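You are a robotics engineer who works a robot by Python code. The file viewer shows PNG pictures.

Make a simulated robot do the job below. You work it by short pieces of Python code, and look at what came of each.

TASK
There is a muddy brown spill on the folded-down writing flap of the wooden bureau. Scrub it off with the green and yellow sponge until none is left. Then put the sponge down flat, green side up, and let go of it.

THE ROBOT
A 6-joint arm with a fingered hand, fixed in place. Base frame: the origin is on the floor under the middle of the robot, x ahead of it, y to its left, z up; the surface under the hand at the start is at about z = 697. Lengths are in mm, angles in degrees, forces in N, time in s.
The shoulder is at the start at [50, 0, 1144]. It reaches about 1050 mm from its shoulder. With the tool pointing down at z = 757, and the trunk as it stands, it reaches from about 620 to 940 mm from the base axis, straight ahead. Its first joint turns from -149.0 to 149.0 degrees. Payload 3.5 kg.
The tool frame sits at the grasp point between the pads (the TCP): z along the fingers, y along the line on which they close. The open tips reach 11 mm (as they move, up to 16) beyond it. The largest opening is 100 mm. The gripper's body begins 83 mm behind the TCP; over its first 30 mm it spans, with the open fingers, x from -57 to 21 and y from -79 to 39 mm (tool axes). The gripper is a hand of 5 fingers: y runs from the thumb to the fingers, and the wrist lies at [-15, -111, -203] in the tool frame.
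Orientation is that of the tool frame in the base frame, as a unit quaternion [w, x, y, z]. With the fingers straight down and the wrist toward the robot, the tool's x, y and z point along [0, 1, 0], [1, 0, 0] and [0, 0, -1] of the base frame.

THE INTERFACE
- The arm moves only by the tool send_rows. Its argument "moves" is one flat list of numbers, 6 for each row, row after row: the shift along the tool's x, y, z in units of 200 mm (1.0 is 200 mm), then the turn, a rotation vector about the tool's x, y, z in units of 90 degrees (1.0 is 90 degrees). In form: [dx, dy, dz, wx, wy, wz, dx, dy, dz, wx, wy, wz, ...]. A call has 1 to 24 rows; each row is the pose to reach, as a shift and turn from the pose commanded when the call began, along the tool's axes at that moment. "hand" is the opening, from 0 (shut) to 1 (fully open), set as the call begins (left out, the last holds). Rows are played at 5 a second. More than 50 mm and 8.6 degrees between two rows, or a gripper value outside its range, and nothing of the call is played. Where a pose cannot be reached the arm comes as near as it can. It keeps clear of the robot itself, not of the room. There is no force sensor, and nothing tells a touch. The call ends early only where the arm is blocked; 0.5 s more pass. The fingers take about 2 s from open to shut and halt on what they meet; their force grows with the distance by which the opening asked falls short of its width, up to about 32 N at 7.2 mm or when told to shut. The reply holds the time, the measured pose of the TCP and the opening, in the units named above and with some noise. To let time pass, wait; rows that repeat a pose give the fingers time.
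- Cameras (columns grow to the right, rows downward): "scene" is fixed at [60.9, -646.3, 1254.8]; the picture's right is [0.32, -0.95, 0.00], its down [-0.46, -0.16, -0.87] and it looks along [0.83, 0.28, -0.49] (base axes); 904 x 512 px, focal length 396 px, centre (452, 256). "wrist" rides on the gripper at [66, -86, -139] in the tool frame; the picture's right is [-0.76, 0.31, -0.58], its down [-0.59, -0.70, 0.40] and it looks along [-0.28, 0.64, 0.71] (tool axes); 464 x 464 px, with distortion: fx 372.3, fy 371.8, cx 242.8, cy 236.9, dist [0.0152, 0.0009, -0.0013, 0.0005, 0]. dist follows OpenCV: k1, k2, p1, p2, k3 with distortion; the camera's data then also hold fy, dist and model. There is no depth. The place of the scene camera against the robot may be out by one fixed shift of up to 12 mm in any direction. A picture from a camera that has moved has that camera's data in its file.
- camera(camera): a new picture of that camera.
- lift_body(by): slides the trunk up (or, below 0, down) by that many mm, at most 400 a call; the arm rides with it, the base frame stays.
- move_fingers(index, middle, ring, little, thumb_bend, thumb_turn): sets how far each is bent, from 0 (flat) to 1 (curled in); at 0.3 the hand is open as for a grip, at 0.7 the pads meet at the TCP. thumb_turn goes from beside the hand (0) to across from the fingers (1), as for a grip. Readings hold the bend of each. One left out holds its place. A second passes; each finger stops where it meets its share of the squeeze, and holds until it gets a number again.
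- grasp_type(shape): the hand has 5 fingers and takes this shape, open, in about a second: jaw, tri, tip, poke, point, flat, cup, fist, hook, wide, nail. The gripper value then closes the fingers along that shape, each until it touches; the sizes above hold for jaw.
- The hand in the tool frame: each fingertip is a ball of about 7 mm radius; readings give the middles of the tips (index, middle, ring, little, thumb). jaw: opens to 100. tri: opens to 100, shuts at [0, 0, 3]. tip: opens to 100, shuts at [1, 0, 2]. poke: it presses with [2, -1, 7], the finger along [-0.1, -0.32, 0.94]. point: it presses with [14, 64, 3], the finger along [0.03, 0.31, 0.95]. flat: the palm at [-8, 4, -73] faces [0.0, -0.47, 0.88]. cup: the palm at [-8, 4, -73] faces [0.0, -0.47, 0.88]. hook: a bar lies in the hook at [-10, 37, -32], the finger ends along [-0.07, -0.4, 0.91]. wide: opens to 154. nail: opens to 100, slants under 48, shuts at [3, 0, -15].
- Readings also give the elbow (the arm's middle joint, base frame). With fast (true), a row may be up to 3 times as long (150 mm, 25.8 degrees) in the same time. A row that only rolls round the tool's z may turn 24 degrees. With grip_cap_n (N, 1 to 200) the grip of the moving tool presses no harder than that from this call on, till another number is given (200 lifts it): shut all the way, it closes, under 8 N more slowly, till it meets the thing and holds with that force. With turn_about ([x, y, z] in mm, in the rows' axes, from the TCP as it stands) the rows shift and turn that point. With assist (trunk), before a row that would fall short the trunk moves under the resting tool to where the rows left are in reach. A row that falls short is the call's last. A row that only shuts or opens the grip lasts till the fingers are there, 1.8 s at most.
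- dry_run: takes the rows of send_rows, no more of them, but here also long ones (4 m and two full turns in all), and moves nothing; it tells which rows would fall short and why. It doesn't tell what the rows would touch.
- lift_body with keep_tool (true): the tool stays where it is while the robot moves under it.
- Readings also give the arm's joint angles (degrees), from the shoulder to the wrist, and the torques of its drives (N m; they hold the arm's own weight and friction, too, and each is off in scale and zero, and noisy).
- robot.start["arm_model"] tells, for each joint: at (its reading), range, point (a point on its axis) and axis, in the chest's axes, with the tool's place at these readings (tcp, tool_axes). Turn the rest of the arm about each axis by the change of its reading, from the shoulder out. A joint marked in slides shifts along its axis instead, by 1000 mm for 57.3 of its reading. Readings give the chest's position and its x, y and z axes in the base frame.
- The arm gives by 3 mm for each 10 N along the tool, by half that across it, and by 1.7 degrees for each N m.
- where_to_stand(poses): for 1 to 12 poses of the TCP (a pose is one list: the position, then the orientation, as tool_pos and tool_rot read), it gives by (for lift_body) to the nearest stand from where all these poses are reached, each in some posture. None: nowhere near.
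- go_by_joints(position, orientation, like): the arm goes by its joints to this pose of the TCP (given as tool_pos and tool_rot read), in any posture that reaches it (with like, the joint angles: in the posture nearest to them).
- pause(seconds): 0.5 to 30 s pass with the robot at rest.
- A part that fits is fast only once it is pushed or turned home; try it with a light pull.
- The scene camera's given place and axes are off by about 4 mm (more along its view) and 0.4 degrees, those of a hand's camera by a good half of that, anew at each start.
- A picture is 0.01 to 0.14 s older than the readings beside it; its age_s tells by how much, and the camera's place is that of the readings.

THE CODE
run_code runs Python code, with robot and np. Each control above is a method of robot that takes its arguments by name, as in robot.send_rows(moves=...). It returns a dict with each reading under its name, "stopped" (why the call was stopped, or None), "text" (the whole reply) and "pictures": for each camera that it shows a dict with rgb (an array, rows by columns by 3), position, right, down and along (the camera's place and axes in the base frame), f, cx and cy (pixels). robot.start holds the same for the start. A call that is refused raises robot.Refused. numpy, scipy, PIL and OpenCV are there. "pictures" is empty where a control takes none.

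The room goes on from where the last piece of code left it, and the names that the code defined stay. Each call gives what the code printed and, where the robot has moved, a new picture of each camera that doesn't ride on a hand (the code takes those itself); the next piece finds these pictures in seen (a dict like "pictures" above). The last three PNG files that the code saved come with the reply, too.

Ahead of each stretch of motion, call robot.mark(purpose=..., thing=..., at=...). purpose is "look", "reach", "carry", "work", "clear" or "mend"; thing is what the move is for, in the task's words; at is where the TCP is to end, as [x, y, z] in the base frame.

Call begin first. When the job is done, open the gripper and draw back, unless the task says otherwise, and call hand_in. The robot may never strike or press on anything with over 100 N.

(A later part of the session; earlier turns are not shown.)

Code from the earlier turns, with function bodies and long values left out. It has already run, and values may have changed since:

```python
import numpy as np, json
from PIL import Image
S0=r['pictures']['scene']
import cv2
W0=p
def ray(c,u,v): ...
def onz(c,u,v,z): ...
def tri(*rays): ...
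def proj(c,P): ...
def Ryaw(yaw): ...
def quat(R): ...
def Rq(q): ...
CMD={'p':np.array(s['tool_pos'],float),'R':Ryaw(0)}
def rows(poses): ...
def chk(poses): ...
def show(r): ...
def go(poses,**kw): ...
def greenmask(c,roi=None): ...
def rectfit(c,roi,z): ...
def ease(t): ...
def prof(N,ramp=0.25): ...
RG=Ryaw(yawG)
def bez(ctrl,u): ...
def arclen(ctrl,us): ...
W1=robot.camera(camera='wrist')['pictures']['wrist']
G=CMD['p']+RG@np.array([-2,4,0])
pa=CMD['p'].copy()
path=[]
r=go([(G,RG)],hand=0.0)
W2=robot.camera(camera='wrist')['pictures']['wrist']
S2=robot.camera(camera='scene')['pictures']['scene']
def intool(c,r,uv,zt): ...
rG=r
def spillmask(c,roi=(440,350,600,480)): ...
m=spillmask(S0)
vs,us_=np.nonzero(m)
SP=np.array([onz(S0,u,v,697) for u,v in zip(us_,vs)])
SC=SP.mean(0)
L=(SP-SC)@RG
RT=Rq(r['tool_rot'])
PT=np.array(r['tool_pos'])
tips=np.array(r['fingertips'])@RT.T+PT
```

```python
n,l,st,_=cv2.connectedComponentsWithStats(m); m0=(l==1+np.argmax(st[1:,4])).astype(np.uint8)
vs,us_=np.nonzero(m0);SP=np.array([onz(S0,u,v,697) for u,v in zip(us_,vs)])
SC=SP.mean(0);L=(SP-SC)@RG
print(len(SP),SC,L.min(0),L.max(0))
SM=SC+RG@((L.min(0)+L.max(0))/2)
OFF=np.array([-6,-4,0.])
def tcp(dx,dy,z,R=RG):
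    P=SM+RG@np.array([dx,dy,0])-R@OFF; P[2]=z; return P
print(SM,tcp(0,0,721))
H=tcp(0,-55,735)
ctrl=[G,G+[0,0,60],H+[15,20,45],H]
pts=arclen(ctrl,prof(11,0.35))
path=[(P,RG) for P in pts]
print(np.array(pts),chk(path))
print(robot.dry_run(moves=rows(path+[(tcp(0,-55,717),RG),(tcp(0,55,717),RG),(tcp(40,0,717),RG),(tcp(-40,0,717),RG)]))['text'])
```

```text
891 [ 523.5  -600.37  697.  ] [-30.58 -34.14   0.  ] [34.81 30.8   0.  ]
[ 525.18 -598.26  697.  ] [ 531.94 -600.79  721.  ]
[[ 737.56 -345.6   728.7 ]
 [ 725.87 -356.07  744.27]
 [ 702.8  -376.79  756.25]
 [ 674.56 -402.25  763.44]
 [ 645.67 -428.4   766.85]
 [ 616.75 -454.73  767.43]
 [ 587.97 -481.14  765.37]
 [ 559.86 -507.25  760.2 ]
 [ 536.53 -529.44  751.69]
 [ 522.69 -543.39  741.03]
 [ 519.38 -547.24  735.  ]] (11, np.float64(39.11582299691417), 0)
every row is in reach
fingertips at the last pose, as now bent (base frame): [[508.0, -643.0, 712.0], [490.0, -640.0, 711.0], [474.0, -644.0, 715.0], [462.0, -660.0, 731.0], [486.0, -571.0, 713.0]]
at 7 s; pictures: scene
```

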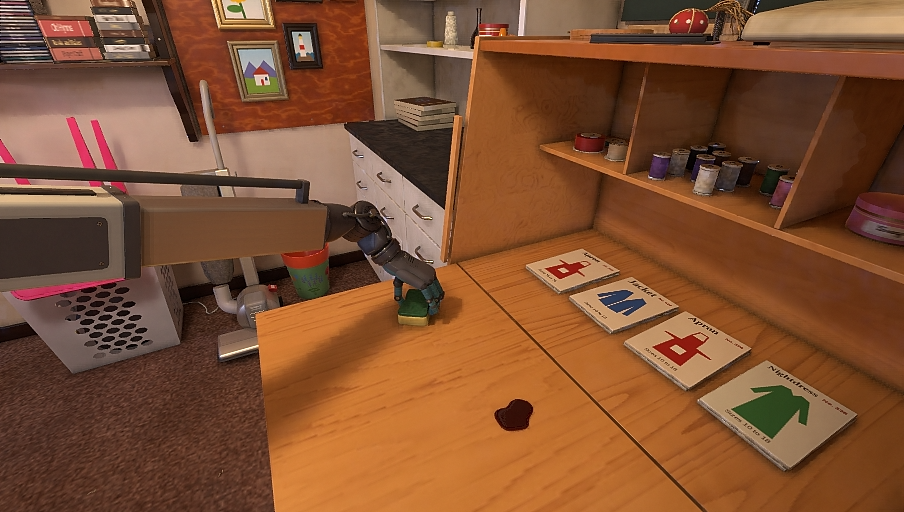

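```python
robot.mark(purpose='carry',thing='green and yellow sponge',at=[float(x) for x in H])
r=go(path); rH=r
def pics(tag,crop=(440,330,600,470),k=6):
    W=robot.camera(camera='wrist')['pictures']['wrist']
    Image.fromarray(W['rgb']).resize((928,928),Image.LANCZOS).save(f'w{tag}.png')
    S=robot.camera(camera='scene')['pictures']['scene']
    Image.fromarray(S['rgb']).crop(crop).resize(((crop[2]-crop[0])*k,(crop[3]-crop[1])*k),Image.BICUBIC).save(f's{tag}.png')
    return W,S
W3,S3=pics(3,(410,310,570,450))
```

```text
t 10.9 stopped None pos [519.1, -546.7, 735.5] err [-0.28  0.54  0.5 ] roterr [ 0.03 -0.23  0.24] open 46.7
 joints [45.8, 71.6, 0.0, 9.8, -27.4, -42.0, 46.4] tq [-1.59, 20.06, -0.26, -12.8, -0.35, 0.88, -0.11] chest [-0.2, 0.4, 1144.2]
 tips [[6.5, 10.8, 2.5], [-10.8, 7.9, 4.3], [-28.8, 1.6, 1.3], [-43.0, 12.7, -10.6], [2.9, -53.5, 3.3]] [0.67, 0.69, 0.71, 0.66, 0.35, 0.99]
at 11 s; pictures: scene, w3.png, s3.png
```

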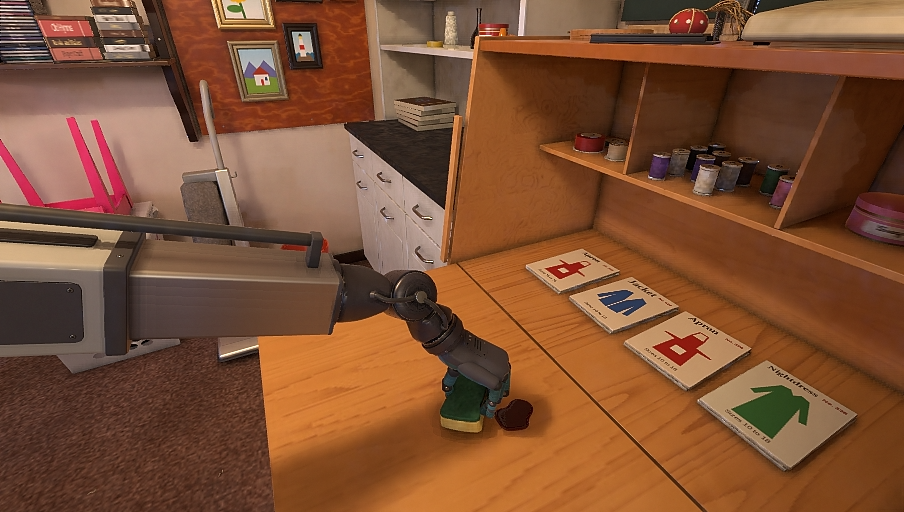

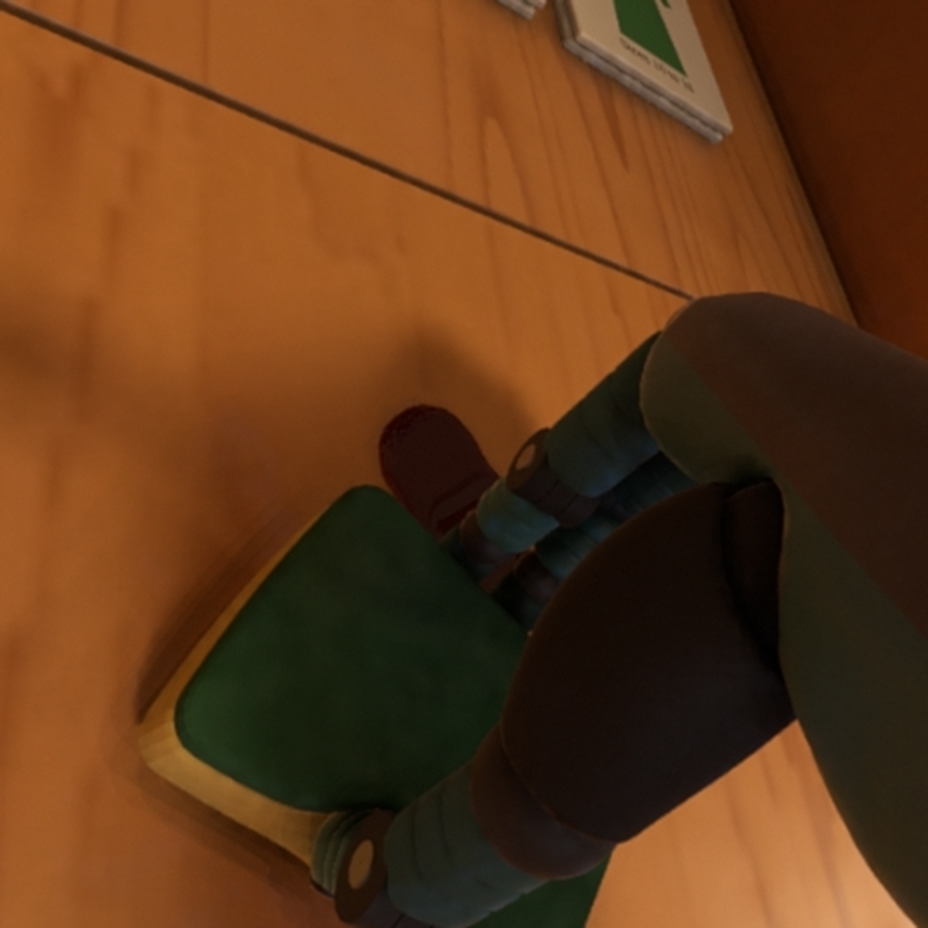

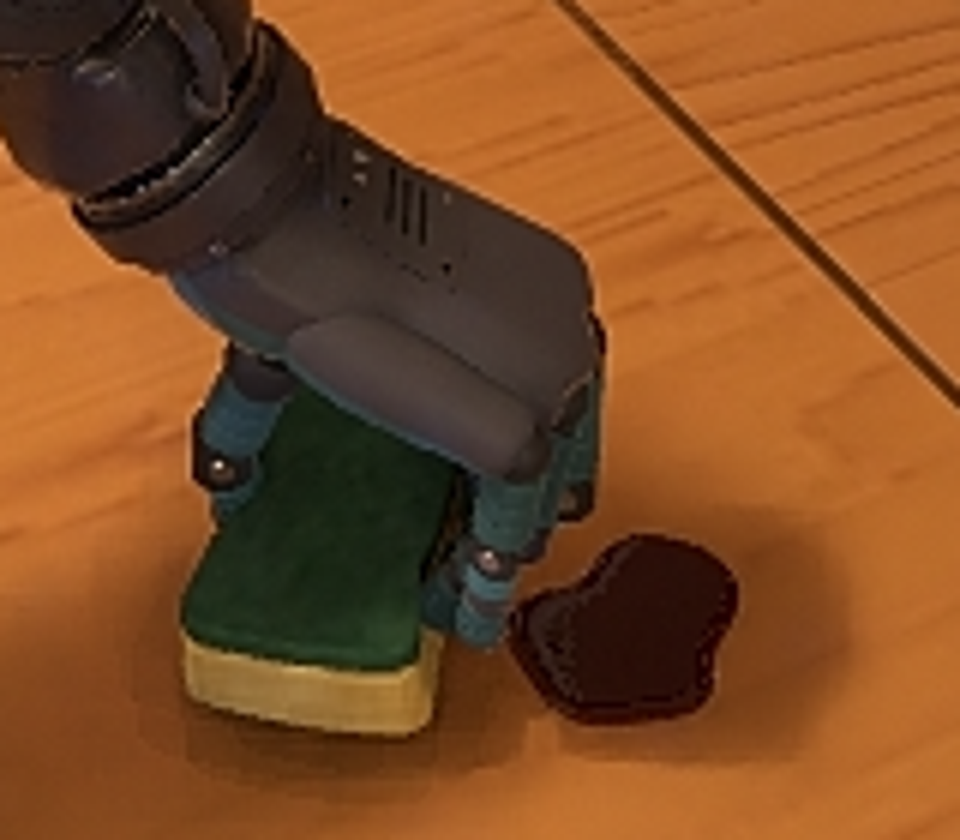

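```python
r=rH
RT=Rq(r['tool_rot']);PT=np.array(r['tool_pos'])
for n,uv in dict(a=(362/2,475/2),b=(165/2,738/2),c=(530/2,632/2),e=(300/2,808/2),f=(585/2,925/2),g=(608/2,865/2)).items():
    print(n,intool(W3,r,uv,-6.5))
print('bottom',[intool(W3,r,uv,23.5) for uv in [(138/2,758/2),(308/2,862/2)]])
def sc(uv,crop=(410,310),k=6): return (crop[0]+(uv[0]+.5)/k-.5,crop[1]+(uv[1]+.5)/k-.5)
for n,uv,zt in [('NLtop',(178,632),-6.5),('NRtop',(418,672),-6.5),('NLbot',(188,702),23.5),('NRbot',(425,742),23.5)]:
    print(n,intool(S3,r,sc(uv),zt))
print('at grasp')
for n,uv,zt in [('NLtop',(340,668),-6.5),('NRtop',(603,692),-6.5),('NLbot',(347,758),23.5),('NRbot',(605,775),23.5)]:
    print(n,intool(S2,rG,sc(uv,(360,240),9),zt))
tips=np.array(r['fingertips'])@RT.T+PT
print((proj(S3,tips)-[410,310]+.5)*6, proj(W3,tips)*2)
for uv in [(380,450),(420,405),(460,425),(497,475)]:
    print('spill wrist',(onz(W3,uv[0]/2,uv[1]/2,697)-SM)@RG)
ct=cv2.findContours(m0,cv2.RETR_EXTERNAL,cv2.CHAIN_APPROX_NONE)[0][0][:,0]
CT=np.array([onz(S0,u,v,697) for u,v in ct])
im=cv2.resize(W3['rgb'],(928,928),interpolation=cv2.INTER_CUBIC); im=np.clip((im/255.)**0.6*255,0,255).astype(np.uint8)
for q in proj(W3,CT): cv2.circle(im,(int(q[0]*2+.5),int(q[1]*2+.5)),1,(0,255,255),-1)
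Image.fromarray(im).save('w3o.png')
Image.fromarray(S3['rgb']).crop((430,365,520,440)).resize((1080,900),Image.LANCZOS).save('s3z.png')
```

```text
a [38.87 10.88 -6.5 ]
b [ 44.79 -54.73  -6.5 ]
c [-14.36   2.97  -6.5 ]
e [ 18.7  -54.07  -6.5 ]
f [-47.7  -47.12  -6.5 ]
g [-50.65 -34.16  -6.5 ]
bottom [array([ 42.51, -53.02,  23.5 ]), array([  1.57, -55.02,  23.5 ])]
NLtop [-55.67 -67.56  -6.5 ]
NRtop [-62.11  -5.55  -6.5 ]
NLbot [-53.41 -65.67  23.5 ]
NRbot [-59.74  -2.82  23.5 ]
at grasp
NLtop [-52.2  -44.94  -6.5 ]
NRtop [-55.64  19.61  -6.5 ]
NLbot [-49.16 -45.9   23.5 ]
NRbot [-49.82  18.27  23.5 ]
[[483.96 490.06]
 [472.5  543.41]
 [448.47 588.01]
 [492.06 604.67]
 [253.94 485.7 ]] [[452.08 568.51]
 [497.76 618.4 ]
 [552.18 675.36]
 [635.31 655.96]
 [349.81 847.68]]
spill wrist [35.27  3.63  0.  ]
spill wrist [31.42 28.86  0.  ]
spill wrist [16.03 33.07  0.  ]
spill wrist [-3.69 25.48  0.  ]
at 11 s; pictures: w3o.png, s3z.png
```

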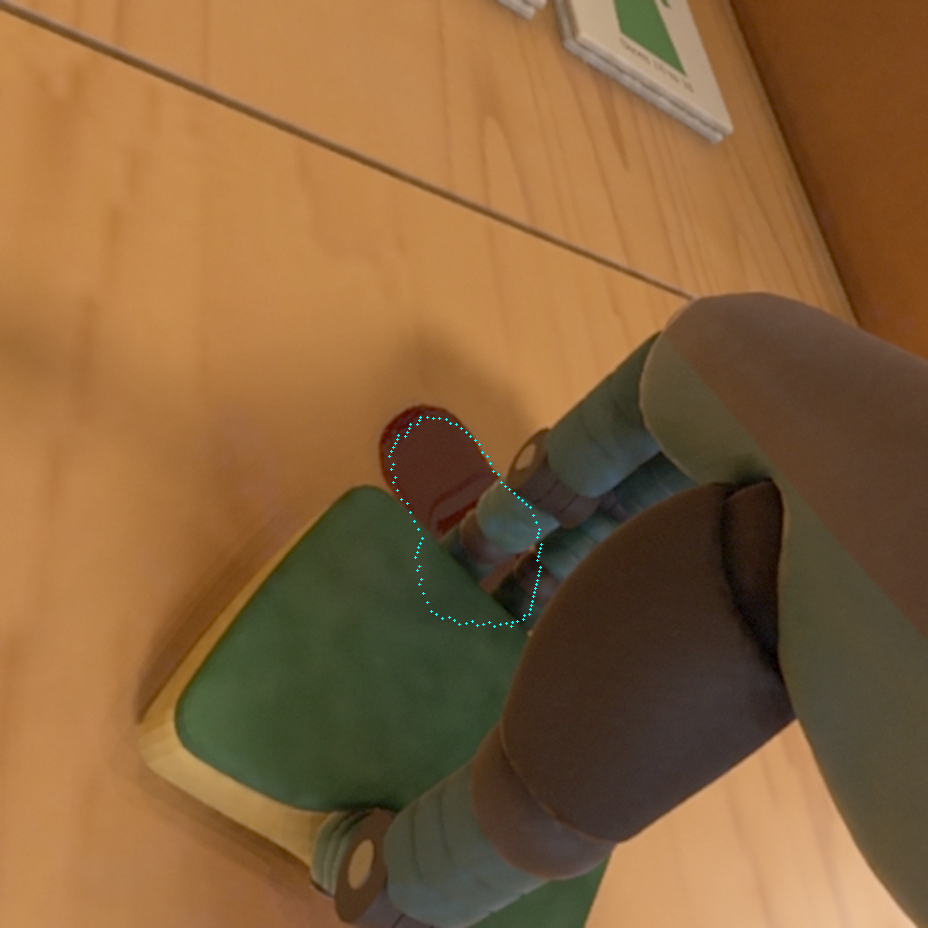

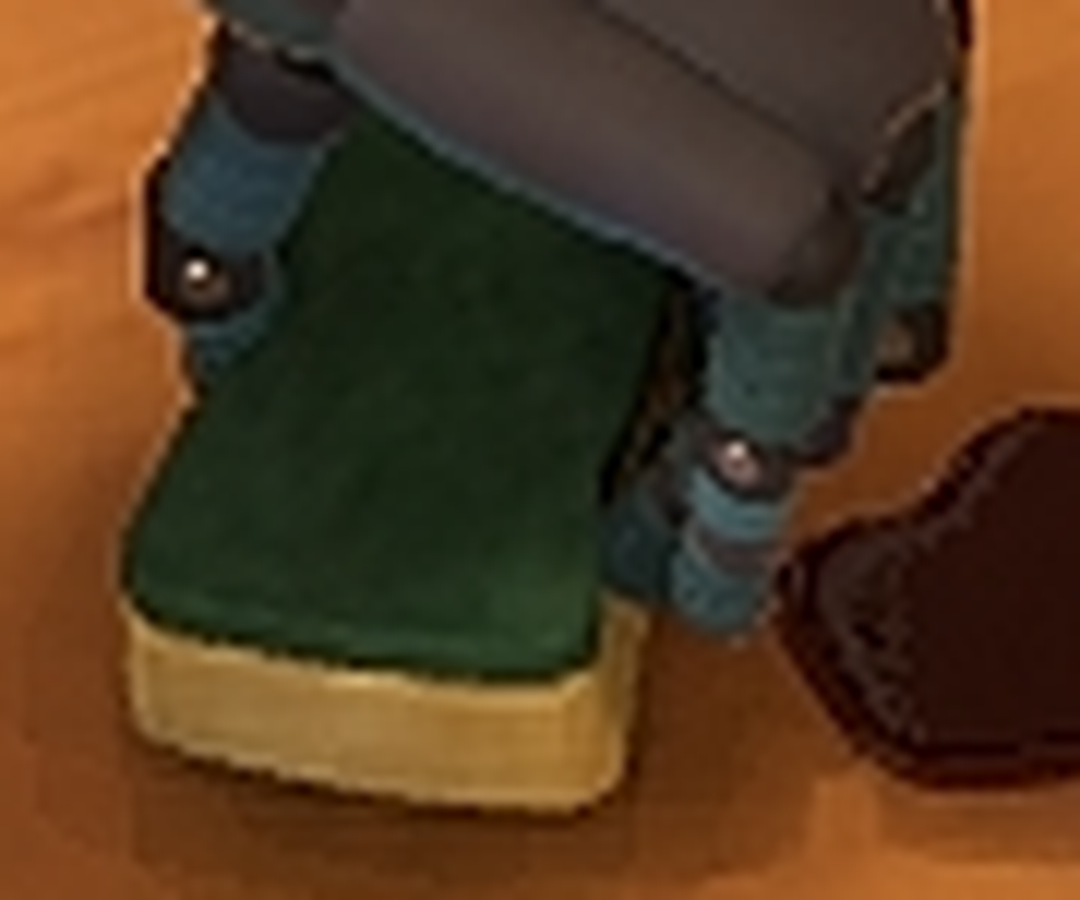

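```python
OFF=np.array([-8,-28,0.])
ZS=716.5
def stroke(a,b,n): return [a+(b-a)*(1-np.cos(np.pi*(i+1)/n))/2 for i in range(n)]
path=[(tcp(1,-75,727),RG),(tcp(1,-70,720),RG),(tcp(1,-64,ZS),RG)]
ys=stroke(-64,45,6)+stroke(45,-45,5)+stroke(-45,45,4)+stroke(45,-72,6)
path+=[(tcp(1,y,ZS),RG) for y in ys]
print(chk(path))
robot.mark(purpose='work',thing='muddy brown spill',at=[float(x) for x in path[-1][0]])
r=go(path)
W4,S4=pics(4,(410,320,580,470))
```

```text
(24, np.float64(31.81980515339467), 0)
t 16.1 stopped None pos [525.4, -553.5, 718.1] err [ 1.5  -0.13  1.6 ] roterr [-0.09 -0.24  0.24] open 0.1
 joints [45.8, 70.3, 0.0, 10.5, -28.1, -40.7, 47.3] tq [-3.16, 15.32, -0.34, -14.73, 0.24, -0.39, -0.22] chest [-0.5, 0.5, 1144.3]
 tips [[5.6, 1.2, -0.4], [-11.3, -1.8, 3.5], [-28.8, 1.6, 1.3], [-42.7, 14.0, -11.0], [6.7, -26.1, 2.0]] [0.73, 0.73, 0.71, 0.67, 0.55, 0.97]
at 16 s; pictures: scene, w4.png, s4.png
```

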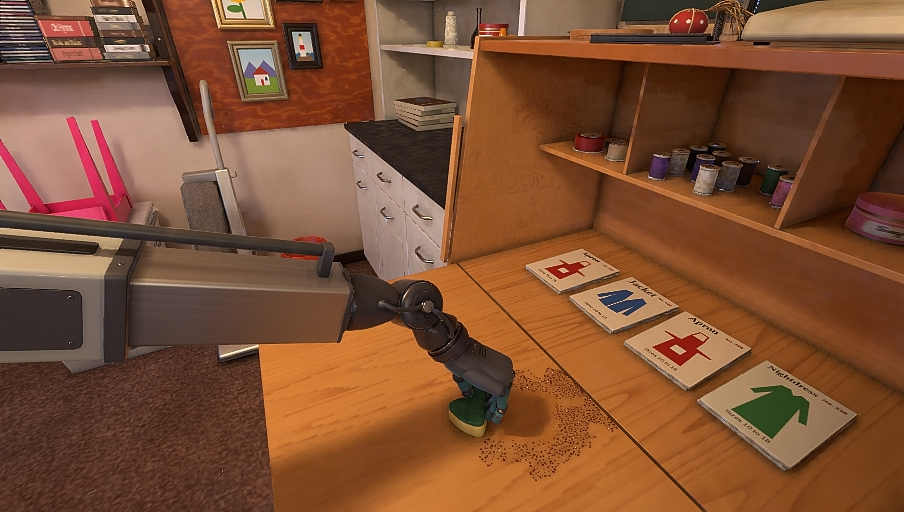

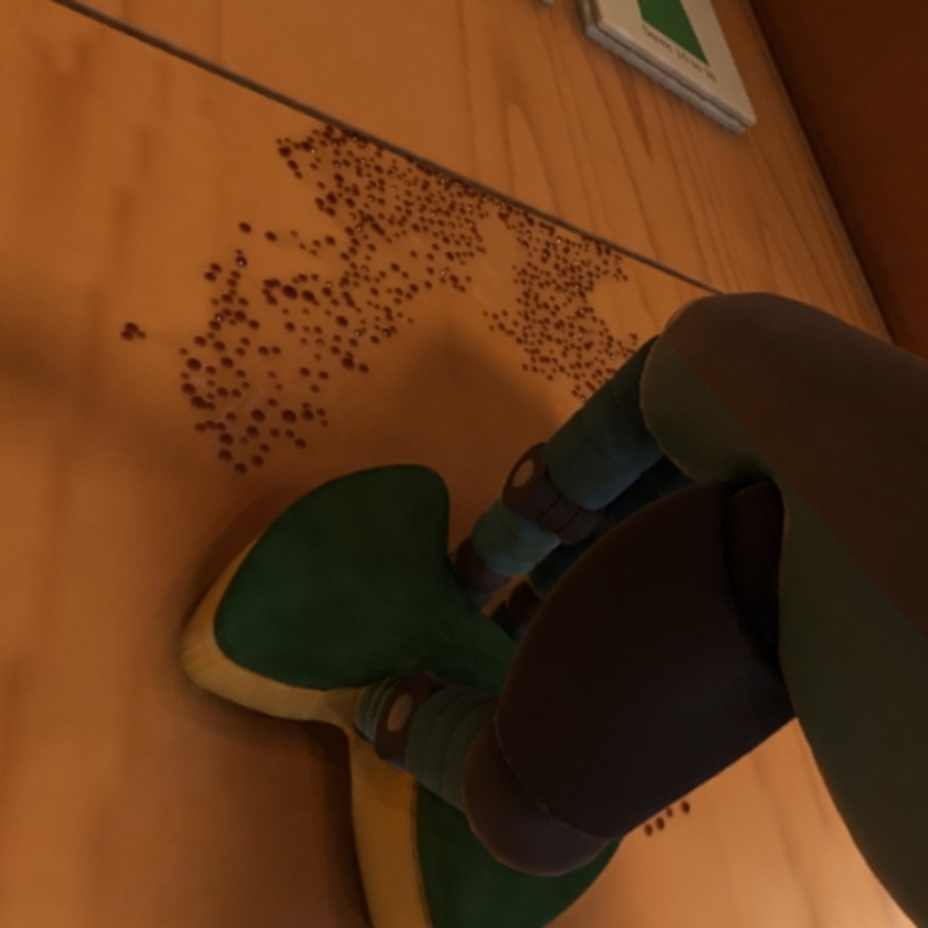

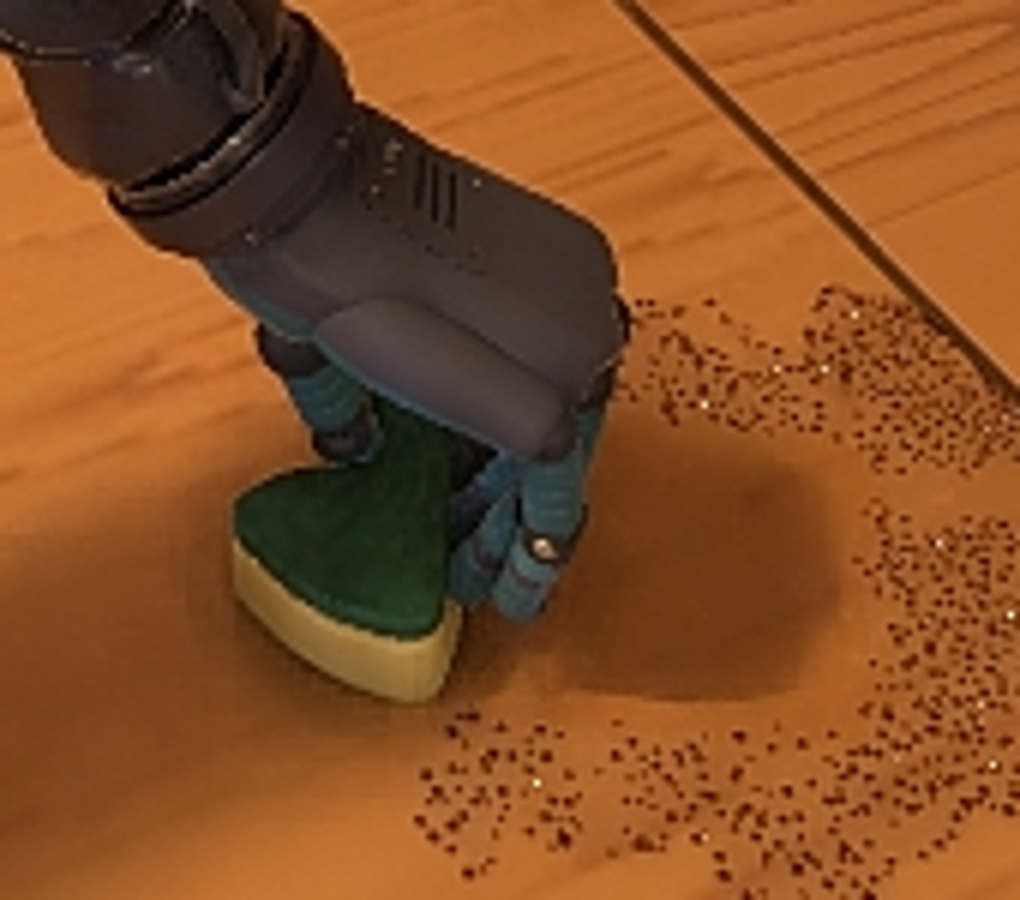

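```python
r4=r
X0,X1,Y0,Y1=-230,230,-200,230   # work frame: dx along RG x, dy along RG y, about SM
def topdown(c,k=2,z=697):
    dy,dx=np.meshgrid(np.arange(Y0,Y1,1/k),np.arange(X1,X0,-1/k))
    P=SM+dx.reshape(-1,1)*RG[:,0]+dy.reshape(-1,1)*RG[:,1];P[:,2]=z
    uv=proj(c,P).astype(np.float32).reshape(dx.shape+(2,))
    behind=((P-c['position'])@c['along']).reshape(dx.shape)<20
    uv[behind]=-100
    return cv2.remap(c['rgb'],uv[...,0],uv[...,1],cv2.INTER_CUBIC)
def grid(im,k=2):
    im=im.copy()
    for y in range(-200,Y1,50):
        cv2.line(im,(int((y-Y0)*k),0),(int((y-Y0)*k),12),(255,255,255),1);cv2.putText(im,str(y),(int((y-Y0)*k)+2,24),0,.45,(255,255,255),1)
    for x in range(-200,X1,50):
        cv2.line(im,(0,int((X1-x)*k)),(12,int((X1-x)*k)),(255,255,255),1);cv2.putText(im,str(x),(14,int((X1-x)*k)+4),0,.45,(255,255,255),1)
        for y in range(-200,Y1,50): cv2.drawMarker(im,(int((y-Y0)*k),int((X1-x)*k)),(0,255,255),cv2.MARKER_CROSS,5,1)
    return im
Image.fromarray(grid(topdown(S4))).save('t4s.png')
Image.fromarray(grid(topdown(W4))).save('t4w.png')
Image.fromarray(S4['rgb']).crop((460,345,640,495)).resize((1260,1050),Image.LANCZOS).save('s4z.png')
print(r4['text'])
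```

```text
time: 16.1
tool_pos: [525.4, -553.5, 718.1]
tool_rot: [0.001, 0.993, 0.117, 0.002]
opening: 0.1
shape: jaw
bend: [0.73, 0.73, 0.71, 0.67, 0.55, 0.97]
fingertips: [[5.6, 1.2, -0.4], [-11.3, -1.8, 3.5], [-28.8, 1.6, 1.3], [-42.7, 14.0, -11.0], [6.7, -26.1, 2.0]]
joint angles: [45.8, 70.3, 0.0, 10.5, -28.1, -40.7, 47.3]
joint torques: [-3.16, 15.32, -0.34, -14.73, 0.24, -0.39, -0.22]
elbow: [421.0, -380.8, 955.5]
joints allow a turn about the tool's z of: [90.0, -130.0]
trunk travel left (down, up): [-639.0, 71.0]
chest position: [-0.5, 0.5, 1144.3]
chest axes: [[1.0, 0.0, 0.0011], [0.0, 1.0, 0.0003], [-0.0011, -0.0003, 1.0]]
at 16 s; pictures: t4s.png, t4w.png, s4z.png
```

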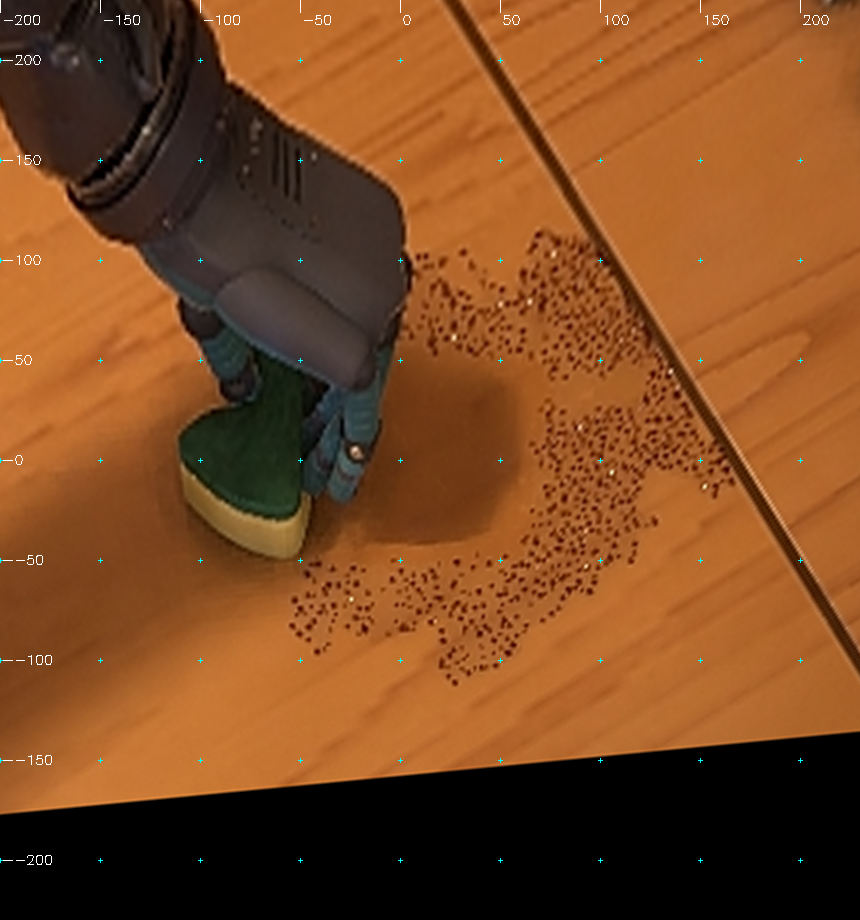

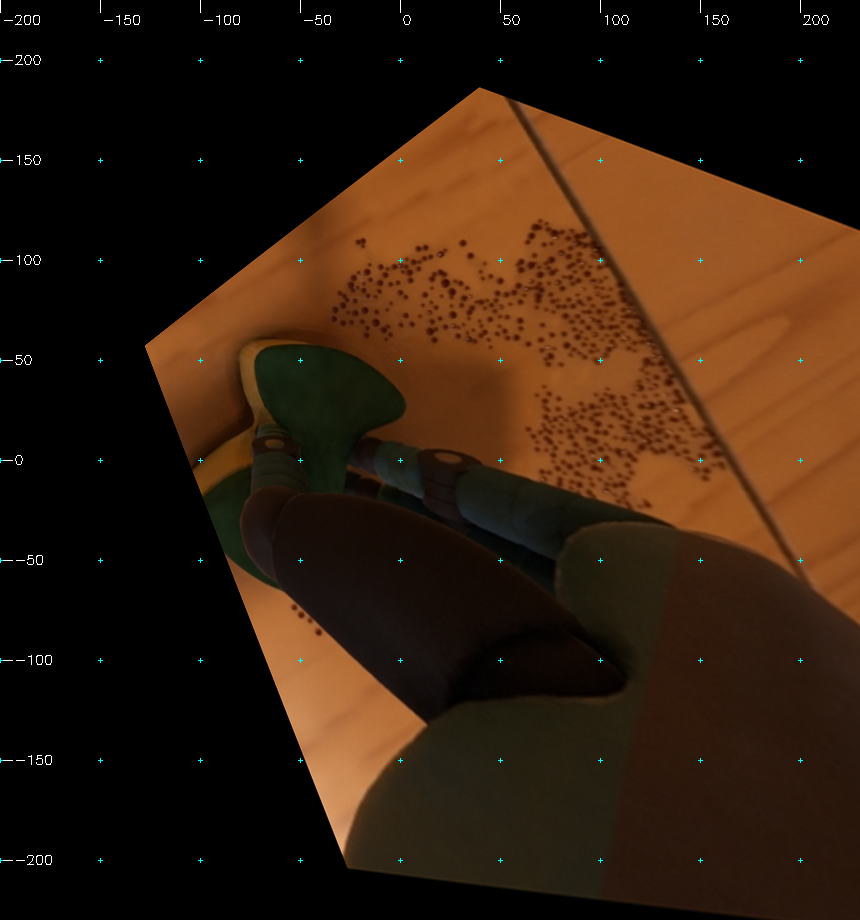

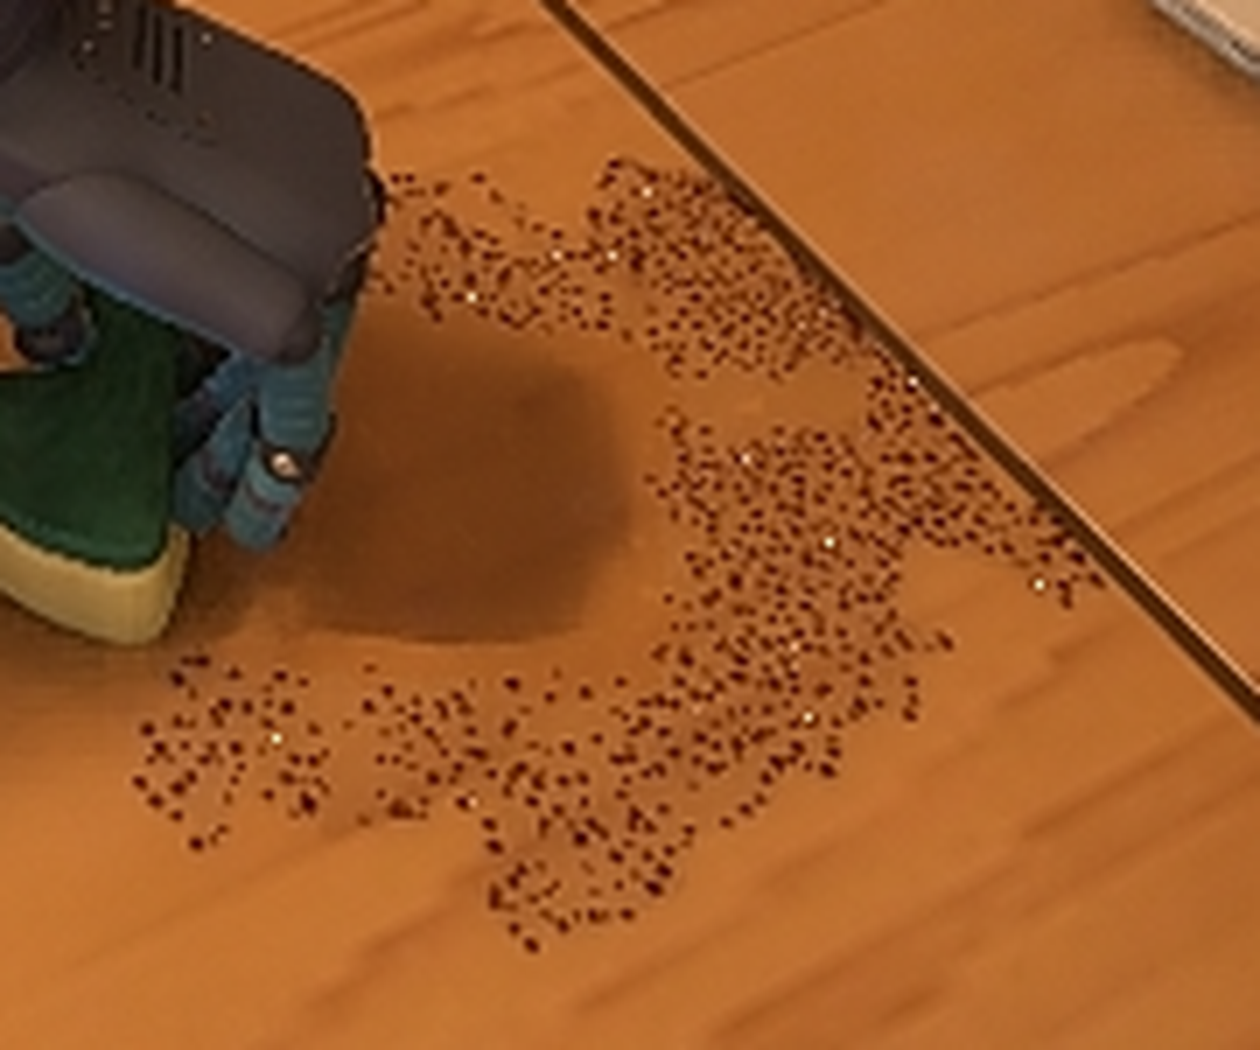

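```python
P=CMD['p'].copy(); P1=P+RG@np.array([0,-10,0]); P1[2]=719.5
robot.mark(purpose='mend',thing='green and yellow sponge',at=[float(x) for x in P1])
path=[(P+(P1-P)*u,RG) for u in prof(6,0.4)]
r=go(path,hand=0.5)
W5,S5=pics(5,(430,335,630,495),5)
```

```text
t 18.6 stopped None pos [523.1, -543.6, 719.4] err [ 1.49  0.03 -0.1 ] roterr [ 0.01 -0.11  0.24] open 38.9
 joints [45.4, 70.2, 0.0, 10.1, -28.3, -41.0, 47.9] tq [-1.72, 18.99, -0.31, -13.9, -0.21, 0.49, -0.11] chest [-0.3, 0.5, 1144.3]
 tips [[6.0, 26.1, 4.7], [-11.2, 25.1, 2.8], [-28.2, 23.3, 0.8], [-43.1, 22.4, -11.0], [0.6, -29.1, 3.2]] [0.55, 0.55, 0.58, 0.6, 0.55, 1.0]
at 19 s; pictures: scene, w5.png, s5.png
```

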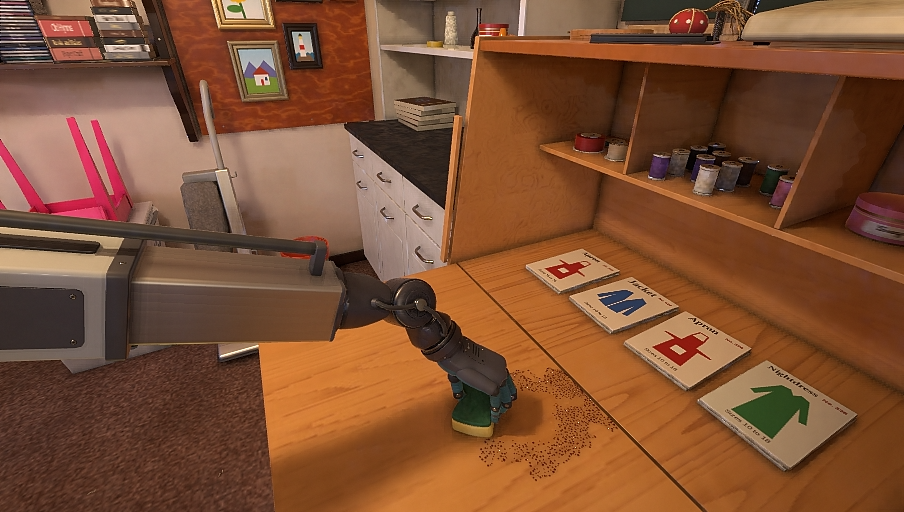

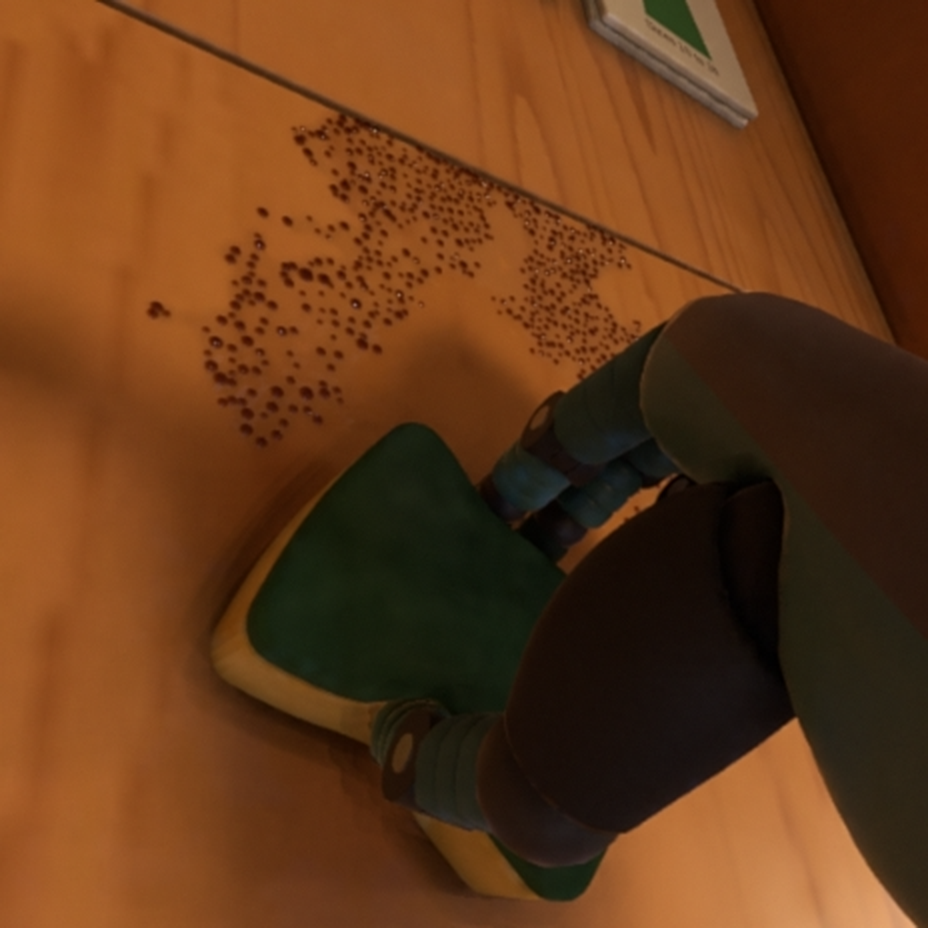

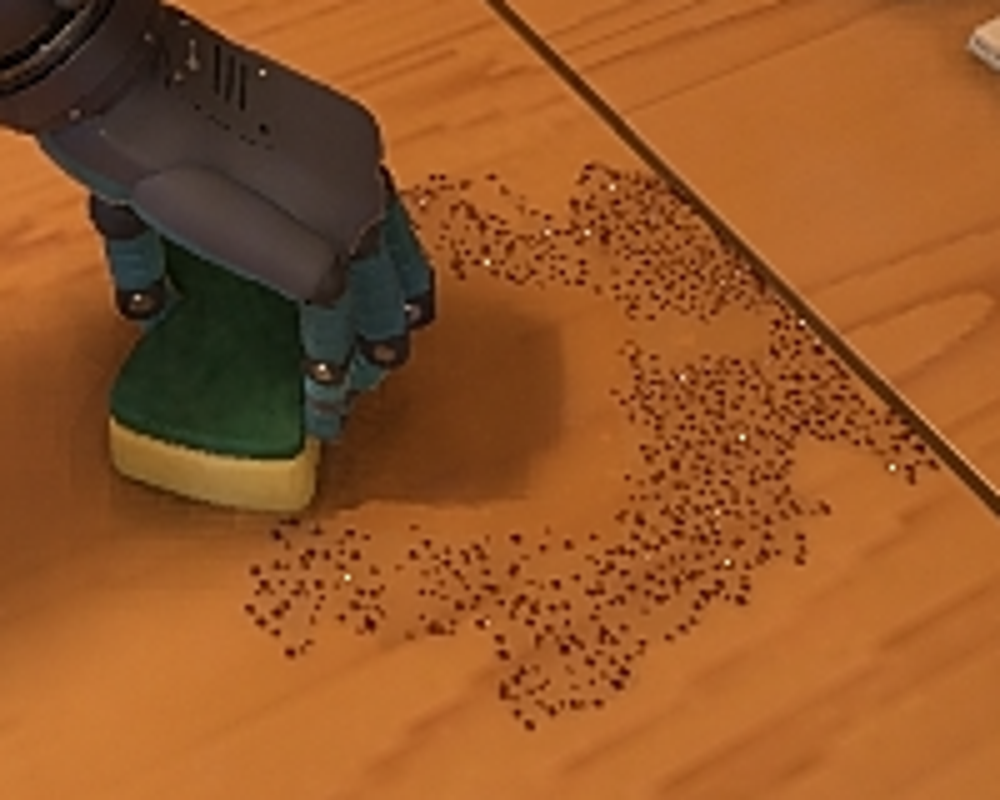

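```python
r5=r
for n,uv in dict(a=(412/2,412/2),b=(238/2,642/2),c=(567/2,573/2),d=(583/2,908/2)).items():
    print(n,intool(W5,r,uv,-7.5))
OFF=np.array([-6,-3,0.])
def where(P=None):
    P=CMD['p'] if P is None else P
    return (P+CMD['R']@OFF-SM)@RG
print(where())
from scipy.interpolate import CubicSpline, PchipInterpolator
def spline(way,n,ramp=0.12):
    way=np.array(way,float); d=np.r_[0,np.cumsum(np.linalg.norm(np.diff(way[:,:3],axis=0),axis=1))]
    f=PchipInterpolator(d,way); t=np.linspace(0,d[-1],600); Q=f(t)
    L=np.r_[0,np.cumsum(np.linalg.norm(np.diff(Q[:,:3],axis=0),axis=1))]
    return [f(np.interp(u*L[-1],L,t)) for u in prof(n,ramp)]
w=where()
a=spline([(w[0],w[1],719.5),(-25,-88,721),(-62,-100,720),(-78,-88,717.5)],6,0.3)
b=[(-78,y,717.5) for y in -88+(85)*prof(11,0.15)]
path=[(tcp(*q),RG) for q in a+b]
print(chk(path)); print(robot.dry_run(moves=rows(path))['text'])
robot.mark(purpose='work',thing='muddy brown spill',at=[float(x) for x in path[-1][0]])
r=go(path,hand=0.58)
W6,S6=pics(6,(430,335,630,495),5)
Image.fromarray(grid(topdown(S6))).save('t6s.png')
```

```text
a [37.44 34.52 -7.5 ]
b [ 43.94 -34.35  -7.5 ]
c [-17.08  23.9   -7.5 ]
d [-43.62 -43.34  -7.5 ]
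[  3.  -57.  -22.5]
(17, np.float64(21.38566950183571), 0)
every row is in reach
fingertips at the last pose, as now bent (base frame): [[468.0, -638.0, 713.0], [451.0, -642.0, 714.0], [434.0, -643.0, 716.0], [419.0, -646.0, 728.0], [450.0, -586.0, 714.0]]
t 22.4 stopped None pos [456.8, -613.0, 716.8] err [ 1.72  1.7  -0.7 ] roterr [0.23 0.03 0.24] open 51.7
 joints [54.3, 70.4, 0.0, 10.7, -21.8, -37.7, 35.7] tq [-0.85, 19.13, -0.31, -11.65, -0.36, 1.11, -0.03] chest [-0.5, 0.5, 1144.3]
 tips [[7.1, 33.6, 3.9], [-11.2, 32.2, 3.3], [-27.7, 28.9, 0.9], [-41.5, 28.9, -12.3], [1.0, -35.1, 3.0]] [0.49, 0.51, 0.53, 0.55, 0.5, 0.99]
at 23 s; pictures: scene, w6.png, s6.png, t6s.png
```

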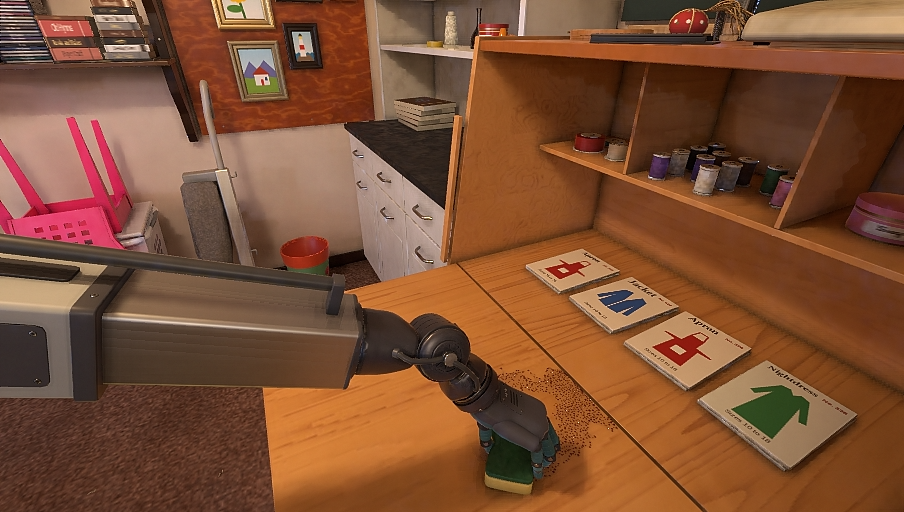

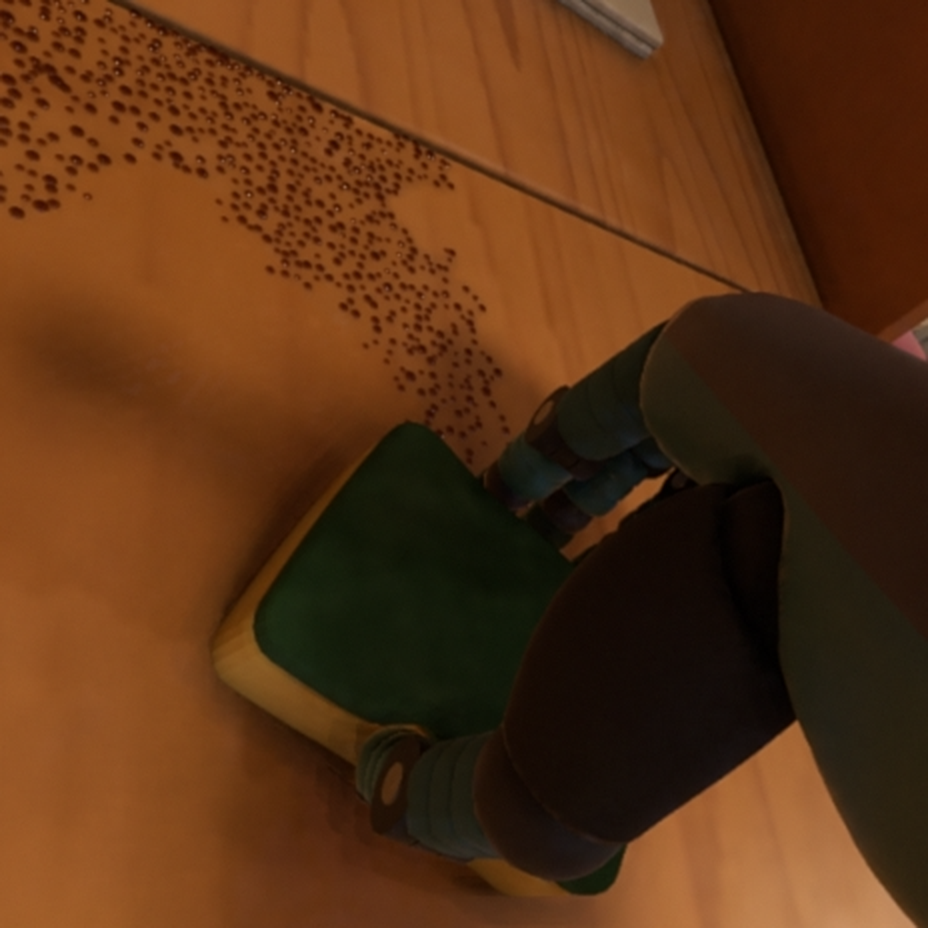

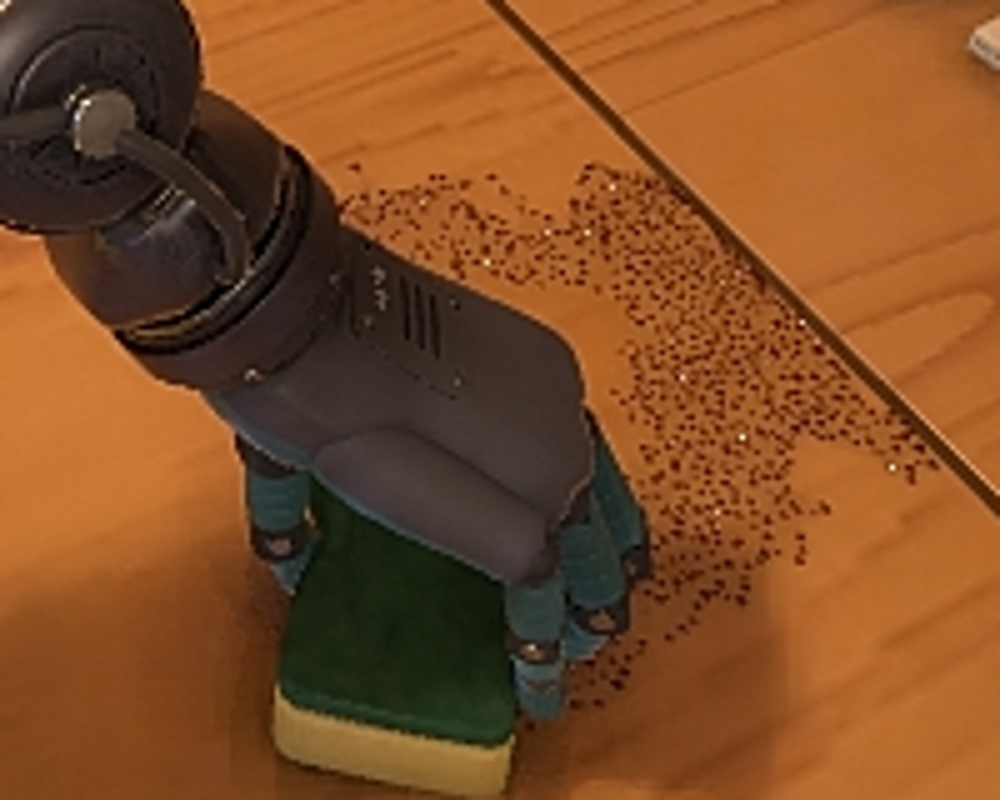

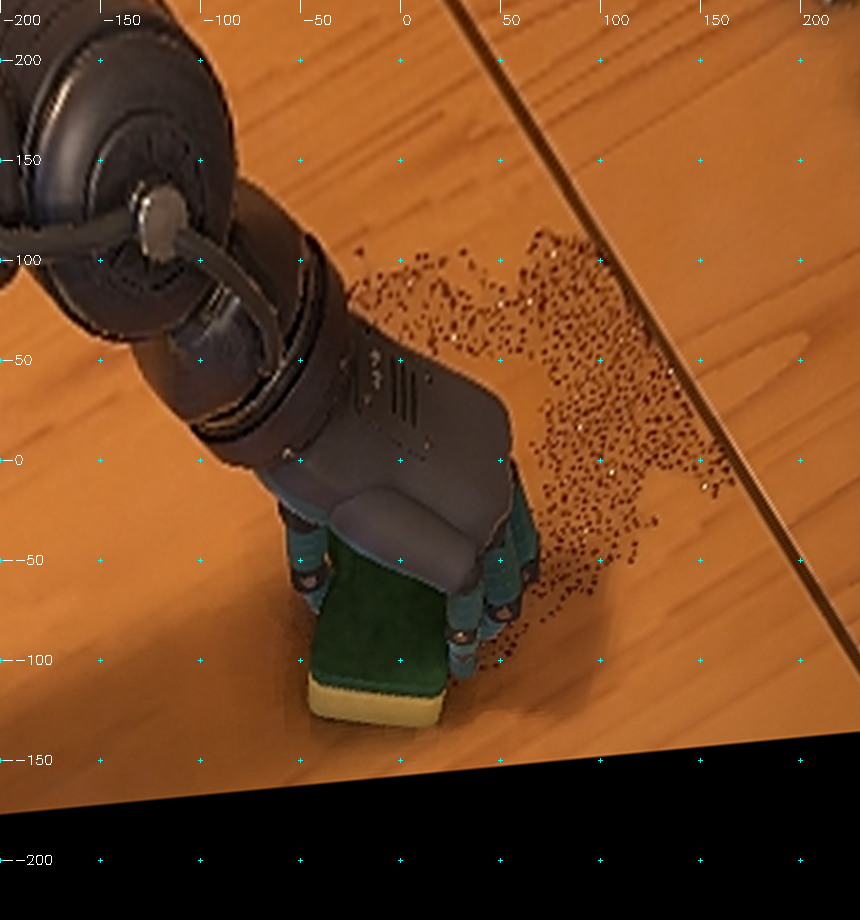

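```python
def profile(c,s0,s1):
    t=np.array([1,1,0])/2**.5; n=np.array([1,-1,0])/2**.5
    o=np.array([664,-664,697.])
    ns=np.arange(-14,14,0.5); ss=np.arange(s0,s1,1.)
    P=o+ns[:,None,None]*n+ss[None,:,None]*t
    uv=proj(c,P.reshape(-1,3)).astype(np.float32).reshape(len(ns),len(ss),2)
    v=cv2.remap(c['rgb'],uv[...,0],uv[...,1],cv2.INTER_CUBIC).astype(float).mean(1).sum(1)
    v/=v[:8].mean()
    d=(o-c['position'])@n; h=c['position'][2]-697
    print('cot',round(d/h,2),'dark width',round(((1-v).clip(0).sum()*.5)/(1-v.min()),2),'min',round(v.min(),2),'at',ns[v.argmin()])
    print(np.round(v[::2],2))
profile(S0,-30,30); profile(W6,-100,-60); profile(W5,130,170); profile(W3,50,100); profile(W1,250,330); profile(W2,250,330); profile(W0,200,300)
# book corner seen from several wrist poses
print(tri(ray(W3,718/2,141/2),ray(W5,741/2,127/2),ray(W6,645/2,58/2),ray(W1,874/2,315/2),ray(S0,785,472)))
Image.fromarray(grid(topdown(W6))).save('t6w.png')
```

```text
cot 0.79 dark width 5.2 min 0.33 at -2.0
[1.   1.   1.   1.   1.   1.03 1.11 1.15 0.97 0.64 0.41 0.34 0.33 0.37
 0.56 0.88 1.14 1.17 1.07 1.01 1.   1.01 1.01 1.01 1.01 1.01 1.01 1.01]
cot 1.38 dark width 5.65 min 0.54 at 0.5
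[0.97 0.98 1.03 1.02 0.99 0.97 1.01 1.01 0.94 0.83 0.75 0.75 0.83 0.73
 0.55 0.55 0.66 0.86 1.09 1.23 1.29 1.31 1.31 1.3  1.3  1.3  1.3  1.3 ]
code16:9: RuntimeWarning: invalid value encountered in divide
  v/=v[:8].mean()
cot 1.38 dark width nan min nan at -14.0
[nan nan nan nan nan nan nan nan nan nan nan nan nan nan nan nan nan nan
 nan nan nan nan nan nan nan nan nan nan]
cot 1.26 dark width 8.13 min 0.41 at -1.5
[1.   1.   1.   1.   1.   1.   1.01 1.02 1.02 1.03 1.04 0.83 0.47 0.41
 0.46 0.65 0.89 0.99 0.93 0.89 0.85 0.81 0.78 0.74 0.71 0.67 0.64 0.6 ]
cot 0.93 dark width 4.96 min 0.43 at -0.5
[0.99 1.   1.   1.01 1.01 1.02 1.02 1.02 1.03 1.04 1.05 0.93 0.63 0.44
 0.44 0.45 0.52 0.75 1.03 1.11 1.06 1.04 1.04 1.04 1.04 1.05 1.04 1.04]
cot 1.29 dark width 4.22 min 0.41 at 0.5
[1.   1.   1.   1.   1.   1.   1.   1.   1.   1.   1.01 1.02 0.9  0.59
 0.42 0.44 0.56 0.78 0.97 1.01 0.98 0.98 0.98 0.99 0.99 0.99 0.99 0.99]
cot 1.37 dark width 5.47 min 0.69 at -7.5
[1.07 1.05 1.   0.93 0.84 0.75 0.7  0.69 0.73 0.8  0.89 0.96 1.02 1.05
 1.06 1.06 1.06 1.06 1.05 1.05 1.05 1.05 1.04 1.04 1.04 1.04 1.04 1.04]
(array([ 560.04, -998.41,  691.39]), [np.float64(1.767270849372511), np.float64(2.121986066970459), np.float64(2.892115058930771), np.float64(2.4482442157065507), np.float64(2.566686616042296)])
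at 23 s; pictures: t6w.png
```

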